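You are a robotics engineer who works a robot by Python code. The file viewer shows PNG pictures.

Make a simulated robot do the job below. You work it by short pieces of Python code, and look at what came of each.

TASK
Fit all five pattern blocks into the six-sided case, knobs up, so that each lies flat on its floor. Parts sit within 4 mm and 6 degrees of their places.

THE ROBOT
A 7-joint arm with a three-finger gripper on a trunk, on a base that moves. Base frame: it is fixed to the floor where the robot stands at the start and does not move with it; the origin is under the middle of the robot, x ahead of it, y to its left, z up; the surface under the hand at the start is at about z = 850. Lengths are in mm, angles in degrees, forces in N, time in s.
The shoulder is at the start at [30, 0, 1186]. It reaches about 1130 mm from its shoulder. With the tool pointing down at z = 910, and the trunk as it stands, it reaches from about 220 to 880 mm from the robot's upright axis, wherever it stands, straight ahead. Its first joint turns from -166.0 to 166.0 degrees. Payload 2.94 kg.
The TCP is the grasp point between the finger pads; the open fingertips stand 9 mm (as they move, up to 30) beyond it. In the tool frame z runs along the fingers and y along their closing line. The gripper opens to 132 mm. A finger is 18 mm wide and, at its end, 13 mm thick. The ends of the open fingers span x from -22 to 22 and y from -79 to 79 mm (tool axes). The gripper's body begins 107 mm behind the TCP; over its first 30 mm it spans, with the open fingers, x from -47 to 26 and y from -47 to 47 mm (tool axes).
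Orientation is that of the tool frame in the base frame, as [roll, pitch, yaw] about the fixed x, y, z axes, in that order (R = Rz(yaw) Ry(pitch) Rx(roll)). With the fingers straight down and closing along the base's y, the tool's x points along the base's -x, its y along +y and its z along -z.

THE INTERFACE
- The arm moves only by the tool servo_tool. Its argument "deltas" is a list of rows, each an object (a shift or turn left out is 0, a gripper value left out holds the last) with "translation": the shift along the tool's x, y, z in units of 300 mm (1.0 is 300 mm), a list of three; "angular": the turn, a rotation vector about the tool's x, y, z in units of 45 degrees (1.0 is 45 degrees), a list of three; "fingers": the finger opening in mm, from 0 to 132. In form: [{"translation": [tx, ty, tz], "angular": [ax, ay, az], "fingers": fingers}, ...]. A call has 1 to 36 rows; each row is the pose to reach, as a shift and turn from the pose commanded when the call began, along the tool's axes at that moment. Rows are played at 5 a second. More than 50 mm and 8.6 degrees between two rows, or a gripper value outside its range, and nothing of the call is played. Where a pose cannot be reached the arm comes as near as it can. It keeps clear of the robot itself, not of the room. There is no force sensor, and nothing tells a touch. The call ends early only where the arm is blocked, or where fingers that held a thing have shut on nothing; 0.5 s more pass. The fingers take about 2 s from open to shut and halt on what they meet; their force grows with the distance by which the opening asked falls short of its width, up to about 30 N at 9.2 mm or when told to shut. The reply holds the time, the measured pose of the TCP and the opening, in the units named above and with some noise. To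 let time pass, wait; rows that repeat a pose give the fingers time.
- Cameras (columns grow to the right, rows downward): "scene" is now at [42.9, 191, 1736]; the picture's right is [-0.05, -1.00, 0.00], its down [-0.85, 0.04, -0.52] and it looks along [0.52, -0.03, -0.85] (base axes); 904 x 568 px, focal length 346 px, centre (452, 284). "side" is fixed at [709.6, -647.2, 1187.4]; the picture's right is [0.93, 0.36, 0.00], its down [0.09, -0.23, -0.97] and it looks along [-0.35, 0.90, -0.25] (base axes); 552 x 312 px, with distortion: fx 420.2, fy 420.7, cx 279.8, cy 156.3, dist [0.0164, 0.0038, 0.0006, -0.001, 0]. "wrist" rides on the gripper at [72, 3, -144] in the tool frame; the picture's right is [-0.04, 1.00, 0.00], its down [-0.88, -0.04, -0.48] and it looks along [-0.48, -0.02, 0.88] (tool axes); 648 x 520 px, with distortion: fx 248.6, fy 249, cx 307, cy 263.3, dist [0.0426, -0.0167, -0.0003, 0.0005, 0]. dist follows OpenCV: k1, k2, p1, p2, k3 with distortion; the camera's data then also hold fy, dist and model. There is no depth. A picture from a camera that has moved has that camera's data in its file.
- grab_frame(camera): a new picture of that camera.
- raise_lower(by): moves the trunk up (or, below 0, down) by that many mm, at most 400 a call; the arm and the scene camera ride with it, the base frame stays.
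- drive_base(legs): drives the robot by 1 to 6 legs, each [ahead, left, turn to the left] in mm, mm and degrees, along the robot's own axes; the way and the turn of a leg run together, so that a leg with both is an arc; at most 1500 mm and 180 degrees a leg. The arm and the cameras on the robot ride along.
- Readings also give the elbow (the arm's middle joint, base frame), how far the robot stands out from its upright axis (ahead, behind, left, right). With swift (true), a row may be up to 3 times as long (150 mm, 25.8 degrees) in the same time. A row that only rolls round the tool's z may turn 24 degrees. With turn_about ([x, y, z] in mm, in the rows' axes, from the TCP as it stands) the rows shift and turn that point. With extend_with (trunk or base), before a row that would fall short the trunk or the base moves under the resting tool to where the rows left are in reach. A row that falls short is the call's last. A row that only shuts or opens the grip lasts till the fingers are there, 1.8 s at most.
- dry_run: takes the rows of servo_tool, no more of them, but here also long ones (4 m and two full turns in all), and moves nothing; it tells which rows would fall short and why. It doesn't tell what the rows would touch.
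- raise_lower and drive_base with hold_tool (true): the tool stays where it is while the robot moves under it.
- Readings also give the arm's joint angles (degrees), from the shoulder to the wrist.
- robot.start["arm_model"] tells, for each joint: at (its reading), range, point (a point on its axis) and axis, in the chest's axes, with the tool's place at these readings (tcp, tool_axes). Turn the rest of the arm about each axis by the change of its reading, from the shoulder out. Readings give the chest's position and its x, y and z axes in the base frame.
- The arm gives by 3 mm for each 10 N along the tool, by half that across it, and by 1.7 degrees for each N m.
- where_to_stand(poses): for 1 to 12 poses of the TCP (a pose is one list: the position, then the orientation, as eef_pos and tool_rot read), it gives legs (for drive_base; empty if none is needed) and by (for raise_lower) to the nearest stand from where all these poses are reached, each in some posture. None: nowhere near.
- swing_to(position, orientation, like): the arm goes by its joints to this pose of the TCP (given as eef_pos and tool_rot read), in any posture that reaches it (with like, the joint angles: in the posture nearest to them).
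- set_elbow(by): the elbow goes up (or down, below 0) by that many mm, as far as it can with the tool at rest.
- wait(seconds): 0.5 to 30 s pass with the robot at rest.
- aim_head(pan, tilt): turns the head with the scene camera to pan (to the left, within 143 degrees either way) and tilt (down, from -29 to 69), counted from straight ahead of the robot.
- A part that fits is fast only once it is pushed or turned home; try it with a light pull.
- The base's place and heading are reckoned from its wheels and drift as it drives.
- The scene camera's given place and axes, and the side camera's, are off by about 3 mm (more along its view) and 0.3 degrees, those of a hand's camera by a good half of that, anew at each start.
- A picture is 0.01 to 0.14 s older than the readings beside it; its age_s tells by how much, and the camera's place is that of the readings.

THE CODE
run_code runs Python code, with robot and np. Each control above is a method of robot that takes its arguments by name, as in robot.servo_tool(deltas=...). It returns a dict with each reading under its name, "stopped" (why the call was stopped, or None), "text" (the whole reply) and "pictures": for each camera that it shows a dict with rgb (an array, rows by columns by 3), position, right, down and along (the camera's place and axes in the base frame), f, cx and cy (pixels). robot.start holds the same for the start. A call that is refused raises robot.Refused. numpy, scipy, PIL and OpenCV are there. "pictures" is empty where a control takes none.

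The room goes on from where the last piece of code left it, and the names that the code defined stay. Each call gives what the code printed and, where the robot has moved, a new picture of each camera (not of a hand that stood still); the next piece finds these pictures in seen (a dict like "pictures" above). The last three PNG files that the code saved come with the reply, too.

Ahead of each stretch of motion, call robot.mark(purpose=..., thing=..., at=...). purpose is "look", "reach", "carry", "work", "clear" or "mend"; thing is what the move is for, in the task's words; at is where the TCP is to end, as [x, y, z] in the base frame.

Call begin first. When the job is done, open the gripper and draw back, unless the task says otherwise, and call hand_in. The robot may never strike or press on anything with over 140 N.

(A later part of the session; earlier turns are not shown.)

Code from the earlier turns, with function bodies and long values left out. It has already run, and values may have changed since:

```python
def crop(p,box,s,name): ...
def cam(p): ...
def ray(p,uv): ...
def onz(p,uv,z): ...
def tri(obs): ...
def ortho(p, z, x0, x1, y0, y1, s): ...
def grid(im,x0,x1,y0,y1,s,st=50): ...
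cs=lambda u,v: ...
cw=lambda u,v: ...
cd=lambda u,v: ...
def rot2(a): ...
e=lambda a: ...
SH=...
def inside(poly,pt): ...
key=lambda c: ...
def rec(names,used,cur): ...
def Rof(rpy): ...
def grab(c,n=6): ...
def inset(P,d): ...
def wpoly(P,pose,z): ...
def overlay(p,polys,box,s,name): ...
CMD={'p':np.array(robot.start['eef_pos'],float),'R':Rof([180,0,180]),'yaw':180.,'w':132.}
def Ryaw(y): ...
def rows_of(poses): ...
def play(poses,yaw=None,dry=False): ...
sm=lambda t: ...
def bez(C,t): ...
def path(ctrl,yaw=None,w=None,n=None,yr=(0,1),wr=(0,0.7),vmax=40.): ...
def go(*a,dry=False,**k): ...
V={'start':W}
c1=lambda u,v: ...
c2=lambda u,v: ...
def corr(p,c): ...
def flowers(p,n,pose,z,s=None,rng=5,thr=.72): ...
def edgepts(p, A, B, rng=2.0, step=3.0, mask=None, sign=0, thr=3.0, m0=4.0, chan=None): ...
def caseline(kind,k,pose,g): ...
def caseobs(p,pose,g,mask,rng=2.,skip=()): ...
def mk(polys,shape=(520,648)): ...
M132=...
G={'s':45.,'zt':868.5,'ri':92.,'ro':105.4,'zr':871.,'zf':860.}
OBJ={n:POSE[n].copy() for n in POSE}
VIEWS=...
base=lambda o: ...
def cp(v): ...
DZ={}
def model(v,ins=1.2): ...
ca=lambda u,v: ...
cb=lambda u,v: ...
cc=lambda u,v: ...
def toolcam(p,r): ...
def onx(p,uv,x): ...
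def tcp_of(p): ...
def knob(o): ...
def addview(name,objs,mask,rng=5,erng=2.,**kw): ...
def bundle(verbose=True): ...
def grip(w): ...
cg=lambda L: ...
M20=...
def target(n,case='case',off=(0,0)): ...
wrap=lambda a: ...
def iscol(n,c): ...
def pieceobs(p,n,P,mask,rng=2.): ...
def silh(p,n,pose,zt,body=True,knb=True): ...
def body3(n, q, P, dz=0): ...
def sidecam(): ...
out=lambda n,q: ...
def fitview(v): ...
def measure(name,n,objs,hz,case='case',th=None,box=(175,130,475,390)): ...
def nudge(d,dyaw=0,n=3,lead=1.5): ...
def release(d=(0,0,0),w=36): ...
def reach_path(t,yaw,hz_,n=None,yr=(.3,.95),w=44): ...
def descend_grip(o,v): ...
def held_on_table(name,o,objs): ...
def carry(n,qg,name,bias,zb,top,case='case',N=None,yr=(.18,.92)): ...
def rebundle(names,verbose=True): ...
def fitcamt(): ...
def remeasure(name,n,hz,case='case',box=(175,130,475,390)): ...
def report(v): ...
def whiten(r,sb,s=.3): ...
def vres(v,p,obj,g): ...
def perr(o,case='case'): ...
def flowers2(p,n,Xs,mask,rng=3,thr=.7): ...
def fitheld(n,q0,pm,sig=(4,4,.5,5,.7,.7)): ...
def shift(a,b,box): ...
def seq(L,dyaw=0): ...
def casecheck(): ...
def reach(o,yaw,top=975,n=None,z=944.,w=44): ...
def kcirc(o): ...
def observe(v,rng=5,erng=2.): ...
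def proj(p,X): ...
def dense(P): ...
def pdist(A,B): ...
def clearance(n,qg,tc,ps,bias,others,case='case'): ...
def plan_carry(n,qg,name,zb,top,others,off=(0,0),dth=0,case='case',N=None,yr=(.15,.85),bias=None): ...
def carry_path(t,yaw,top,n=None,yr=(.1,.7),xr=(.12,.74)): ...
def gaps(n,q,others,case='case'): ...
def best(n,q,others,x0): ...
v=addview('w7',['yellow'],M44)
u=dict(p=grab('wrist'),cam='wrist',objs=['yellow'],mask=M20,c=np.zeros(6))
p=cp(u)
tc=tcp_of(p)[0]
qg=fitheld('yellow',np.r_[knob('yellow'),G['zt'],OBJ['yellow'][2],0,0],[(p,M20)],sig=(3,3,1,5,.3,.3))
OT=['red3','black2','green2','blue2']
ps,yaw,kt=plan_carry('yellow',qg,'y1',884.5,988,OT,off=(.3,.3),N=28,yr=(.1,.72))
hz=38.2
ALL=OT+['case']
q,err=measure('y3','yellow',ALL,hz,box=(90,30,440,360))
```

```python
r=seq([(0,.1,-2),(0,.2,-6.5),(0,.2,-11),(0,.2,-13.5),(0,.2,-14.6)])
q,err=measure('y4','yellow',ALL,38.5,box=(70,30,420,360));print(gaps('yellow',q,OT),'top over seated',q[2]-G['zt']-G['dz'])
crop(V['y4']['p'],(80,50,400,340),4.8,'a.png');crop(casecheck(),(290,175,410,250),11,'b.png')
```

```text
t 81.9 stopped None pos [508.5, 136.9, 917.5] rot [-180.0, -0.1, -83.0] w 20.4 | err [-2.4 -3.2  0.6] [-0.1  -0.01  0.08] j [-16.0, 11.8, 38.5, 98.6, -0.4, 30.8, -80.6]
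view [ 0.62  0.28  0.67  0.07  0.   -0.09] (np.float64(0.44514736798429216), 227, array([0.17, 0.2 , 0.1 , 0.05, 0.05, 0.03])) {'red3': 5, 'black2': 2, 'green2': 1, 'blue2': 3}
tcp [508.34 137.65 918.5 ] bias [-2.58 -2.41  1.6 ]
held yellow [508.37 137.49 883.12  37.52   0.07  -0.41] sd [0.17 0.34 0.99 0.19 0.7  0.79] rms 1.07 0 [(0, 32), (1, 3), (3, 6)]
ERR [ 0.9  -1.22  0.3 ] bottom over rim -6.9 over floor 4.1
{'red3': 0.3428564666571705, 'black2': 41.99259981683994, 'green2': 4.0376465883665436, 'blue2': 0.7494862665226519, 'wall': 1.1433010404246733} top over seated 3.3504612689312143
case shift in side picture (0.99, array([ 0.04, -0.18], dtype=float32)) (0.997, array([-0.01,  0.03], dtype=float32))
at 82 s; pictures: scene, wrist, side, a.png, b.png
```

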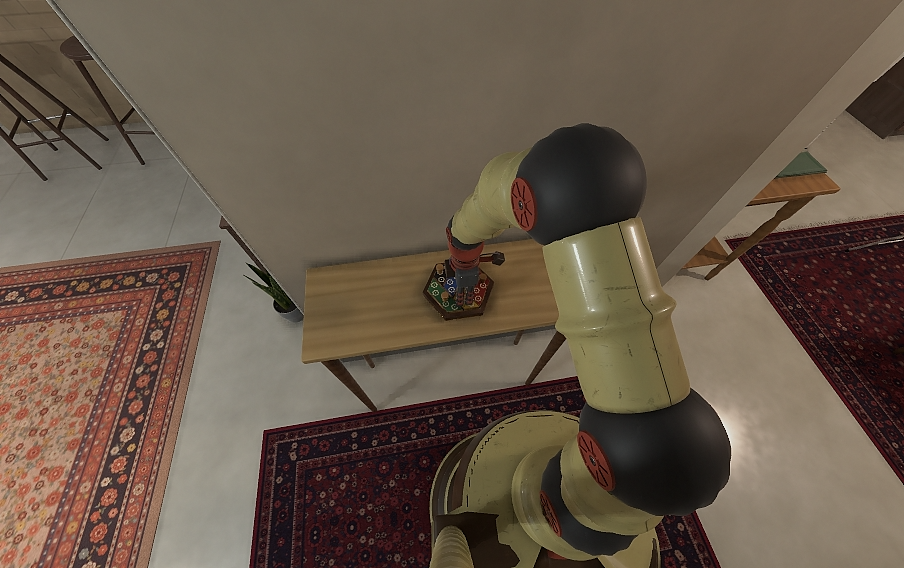

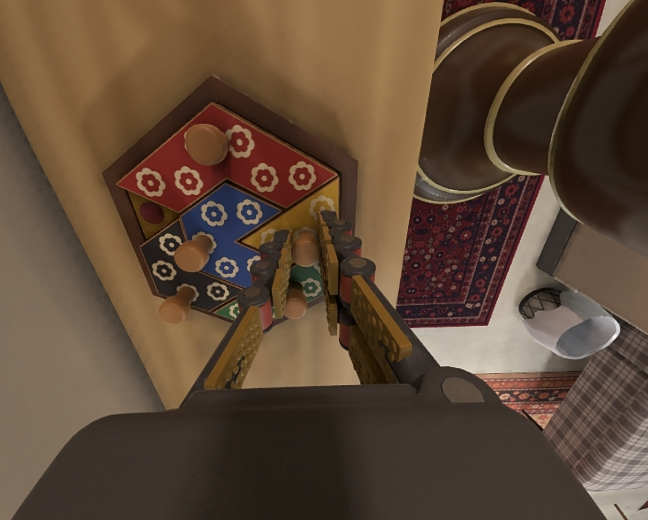

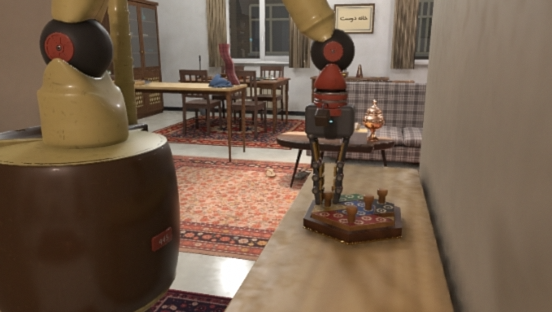

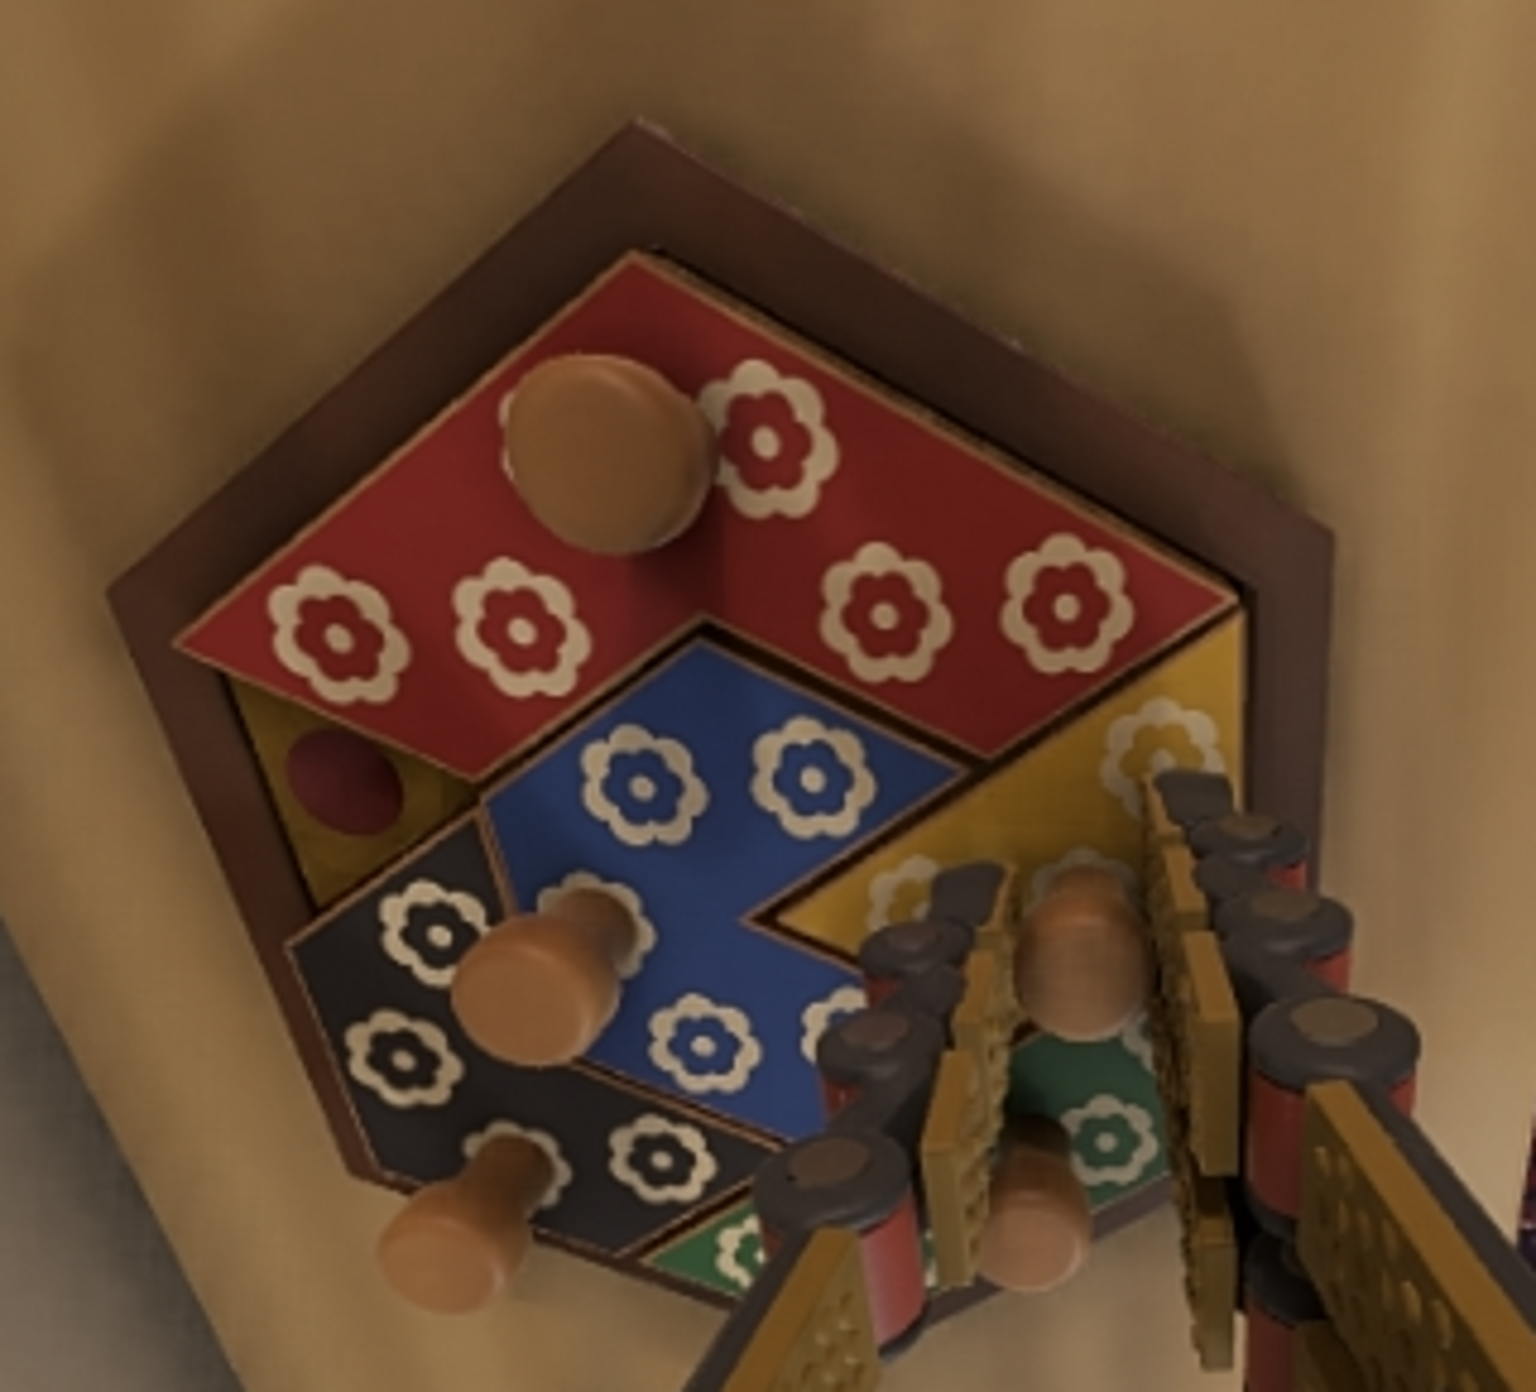

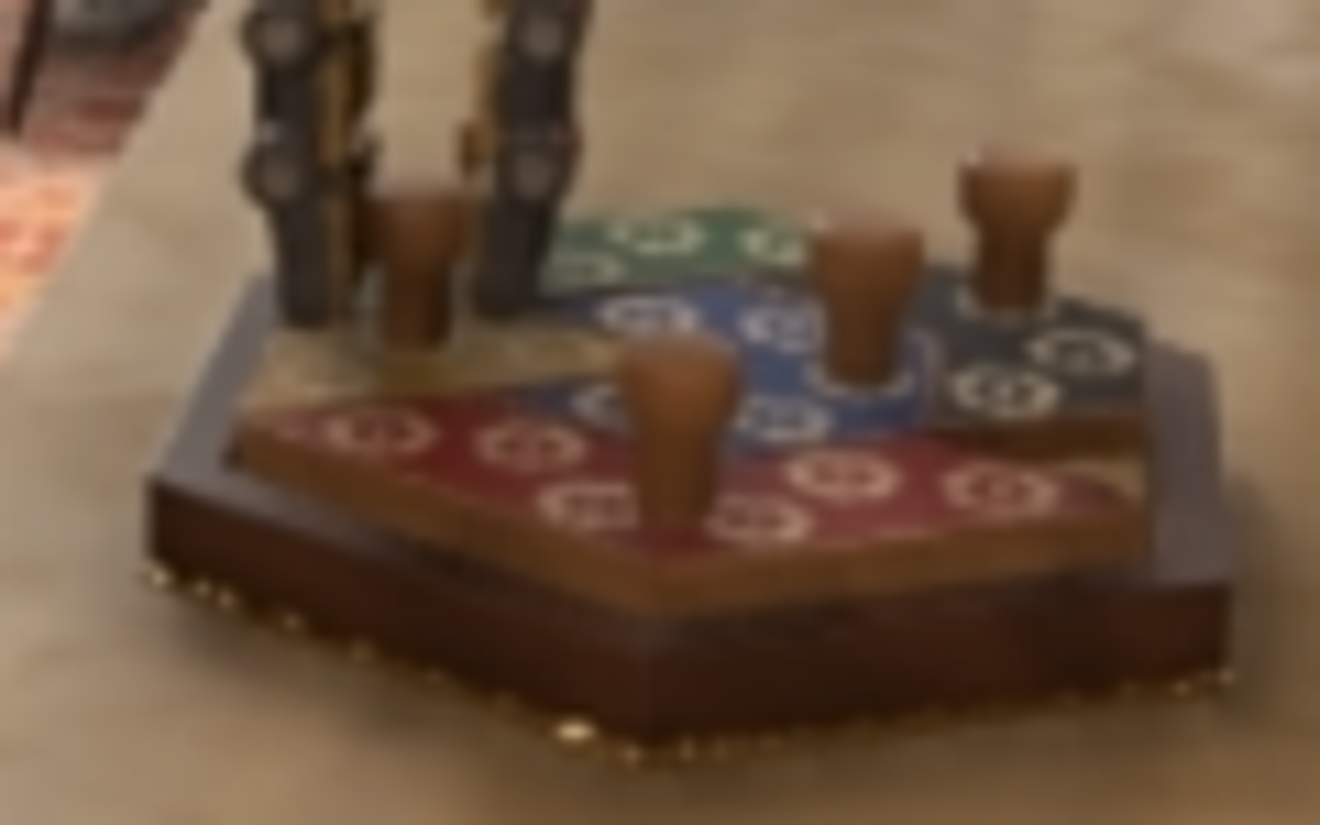

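```python
end=np.array([490.,160.,1050.])
robot.mark(purpose='clear',thing='yellow pattern block',at=end.tolist())
r=release(w=34)
a=CMD['p'].copy()
ps,yaw=path([a+[0,0,60],a+[0,0,110],end],None,132,n=12,wr=(.34,1.))
r=play(ps,yaw)
OBJ['yellow2']=target('yellow');DZ['yellow2']=G['dz']
FIN=OT+['yellow2']
v=addview('end',FIN+['case'],M132);fitview(v);observe(v,3,1.5)
u=dict(p=grab('scene',10),cam='scene',objs=FIN,mask=None,c=np.zeros(6));VIEWS['s3']=u;observe(u,3,1.5)
rebundle(['end']);report(v)
for o in FIN: print(o,perr(o))
crop(v['p'],(120,90,380,300),6,'a.png')
ds=sidecam();overlay(ds,[wpoly(inset(SH[base(o)]*46,.65),OBJ[o],G['zt']+G['dz']) for o in FIN]+[kcirc(o) for o in FIN],(290,175,410,250),11,'b.png');crop(casecheck(),(290,175,410,250),11,'c.png')
```

```text
t 82.9 stopped None pos [509.1, 138.3, 915.9] rot [-180.0, -0.2, -83.0] w 34.1 | err [-1.8 -1.8 -1. ] [-0.2  -0.02  0.08] j [-16.1, 11.9, 38.5, 98.6, -0.5, 30.8, -80.5]
t 85.6 stopped None pos [488.5, 157.6, 1049.4] rot [-179.9, -0.2, -83.0] w 132.0 | err [-1.5 -2.4 -0.6] [-0.19 -0.12  0.08] j [-19.0, 0.5, 31.6, 102.6, -0.4, 44.9, -77.7]
{'s': 46.01, 'zt': 869.93, 'ri': 92.62, 'ro': 106.46, 'zr': 870.38, 'zf': 859.32, 'ci': 1.82, 'dz': 9.85}
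{'green': [543.41, -109.57, -119.99], 'yellow': [456.56, 492.54, -24.15], 'black': [669.05, -38.0, 65.28], 'blue': [603.69, 416.63, -34.57], 'red': [502.7, 341.58, 186.68], 'red1': [528.55, 408.04, 190.09], 'case': [560.25, 145.42, -22.77], 'red2': [566.84, 99.92, 277.67], 'red3': [567.14, 99.42, 277.14], 'black2': [597.96, 174.06, 276.97], 'green2': [511.2, 209.77, 37.16], 'blue2': [562.32, 145.95, 217.45], 'yellow2': [524.48, 118.49, 37.43]}
[ 0.52 -0.67 -1.51 -0.04 -0.21 -0.15]
end [ 0.97  0.46  0.26  0.    0.02 -0.16] {'red3': 5, 'black2': 2, 'green2': 3, 'blue2': 4, 'yellow2': 2} 502 rms 0.72
s3 [ 0.02  0.08 -0.17  0.02  0.    0.03] {'red3': 1, 'black2': 1, 'green2': 2, 'blue2': 1, 'yellow2': 0} 10 rms 0.43
ot0 n33 0.06±0.07 | ot1 n21 0.11±0.07 | ot2 n33 -0.12±0.13 | ot3 n33 0.43±0.15 | ot4 n28 -0.46±0.33 | ot5 n33 0.08±0.11 | red30 [-0.02 -0.03] | red31 [-0.04 -0.03] | red32 [ 0.02 -0.01] | red33 [ 0.05 -0.03] | red35 [0.1  0.02] | black21 [-0.02  0.04] | black22 [-0.02  0.01] | green20 [ 0.09 -0.01] | green23 [-0.03  0.04] | green24 [-0.06  0.03] | blue21 [0.03 0.08] | blue22 [-0.   -0.01] | blue23 [-0.02  0.04] | blue24 [ 0.04 -0.02] | yellow20 [ 0.   -0.06] | yellow22 [-0.   0.1]
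red3 [ 1.07 -0.37 -0.09]
black2 [ 1.19  0.76 -0.26]
green2 [-0.85  0.89 -0.07]
blue2 [2.06 0.63 0.22]
yellow2 [0.79 0.85 0.2 ]
case shift in side picture (0.999, array([-0.03, -0.03], dtype=float32)) (0.997, array([0.  , 0.03], dtype=float32))
at 86 s; pictures: scene, wrist, side, a.png, b.png, c.png
```

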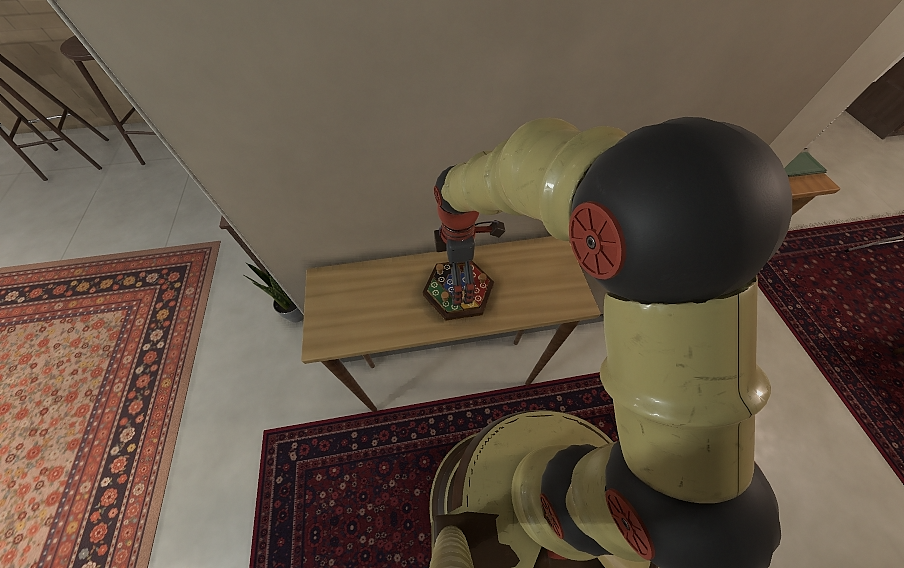

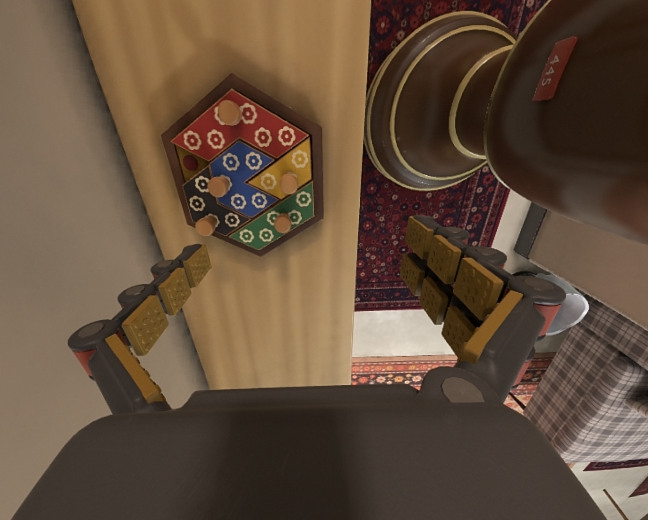

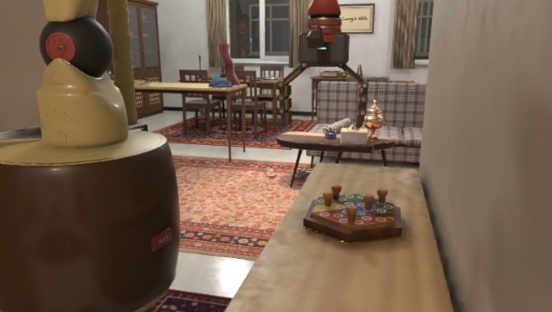

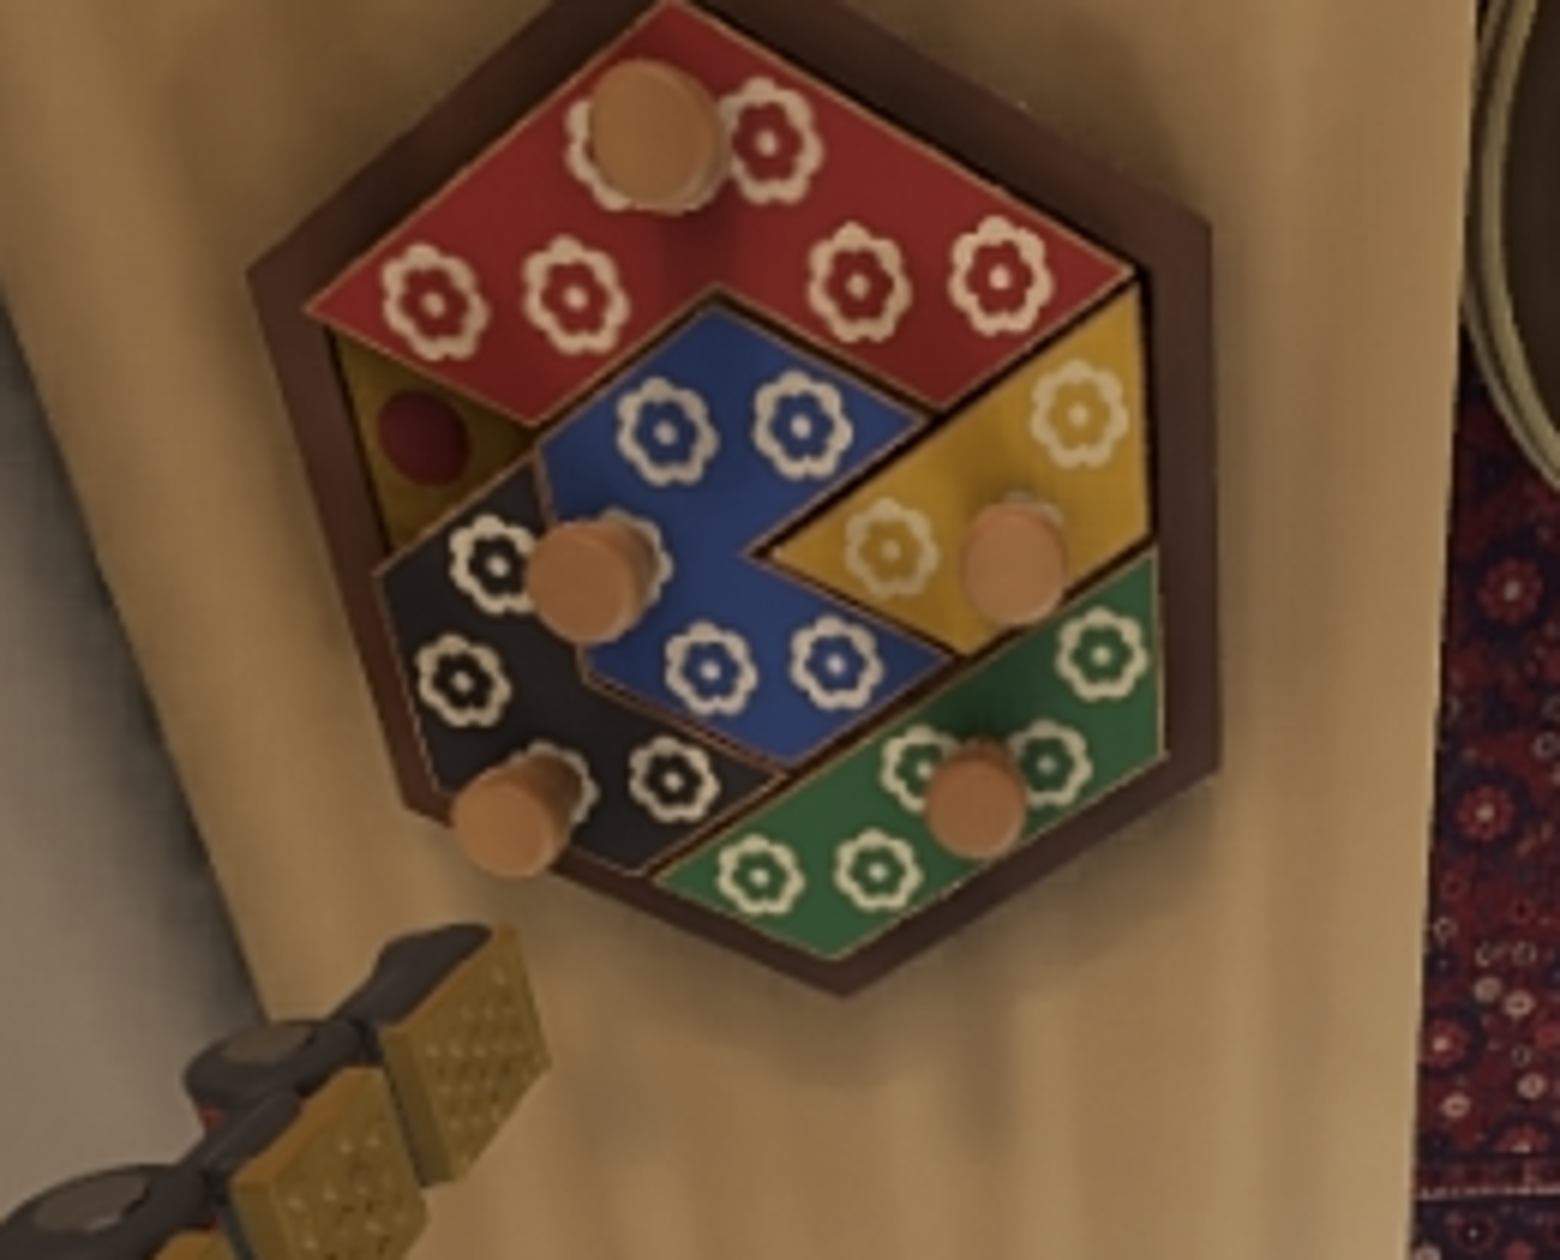

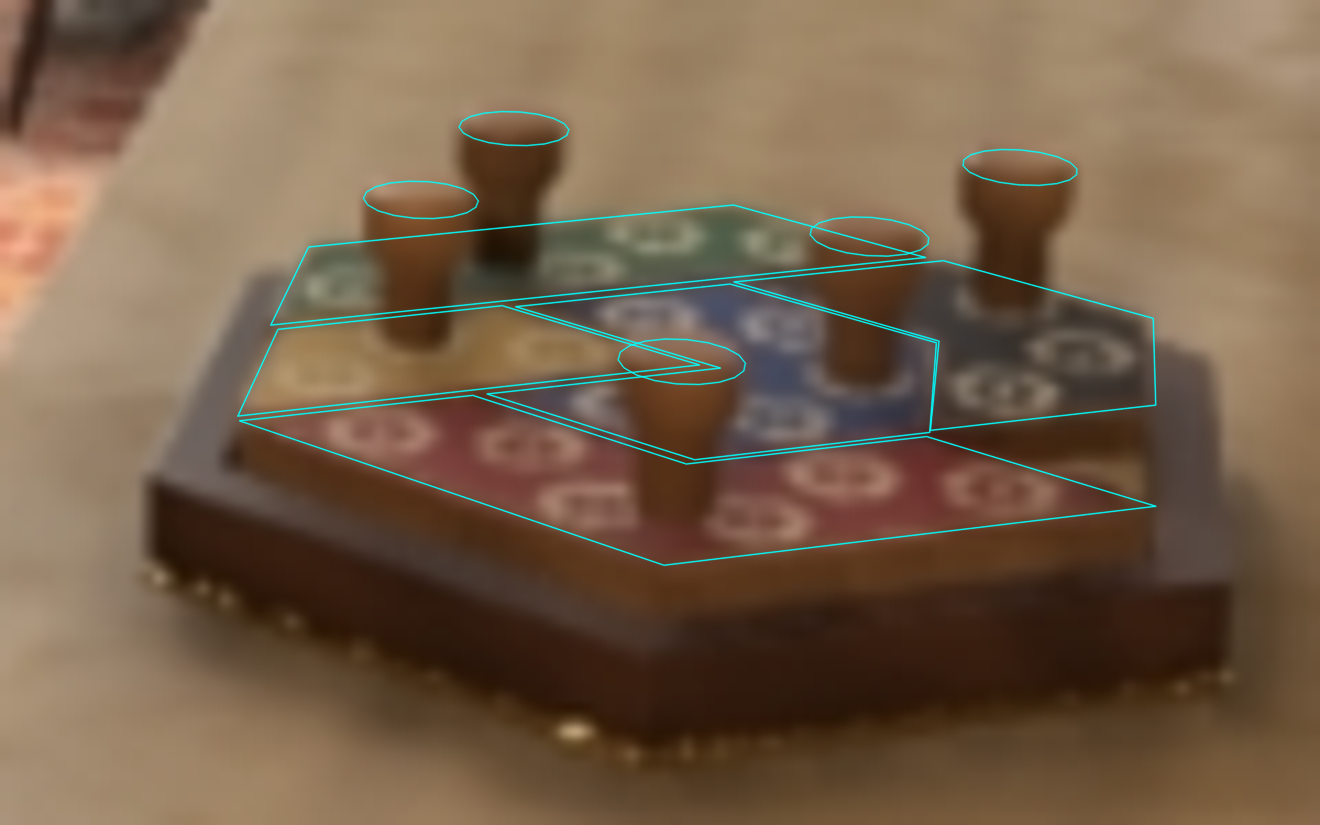

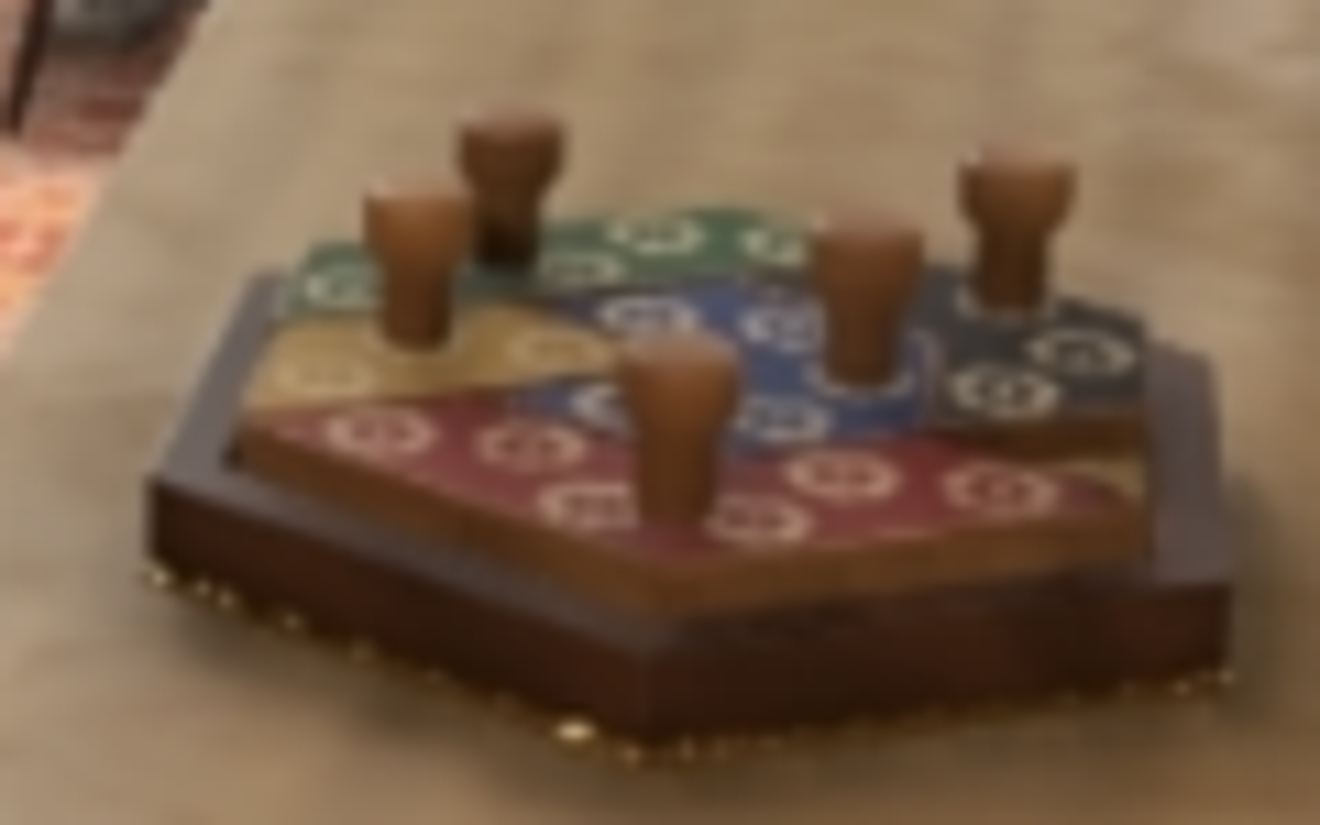

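Request:
hand_in()

```text
Handed in.
```

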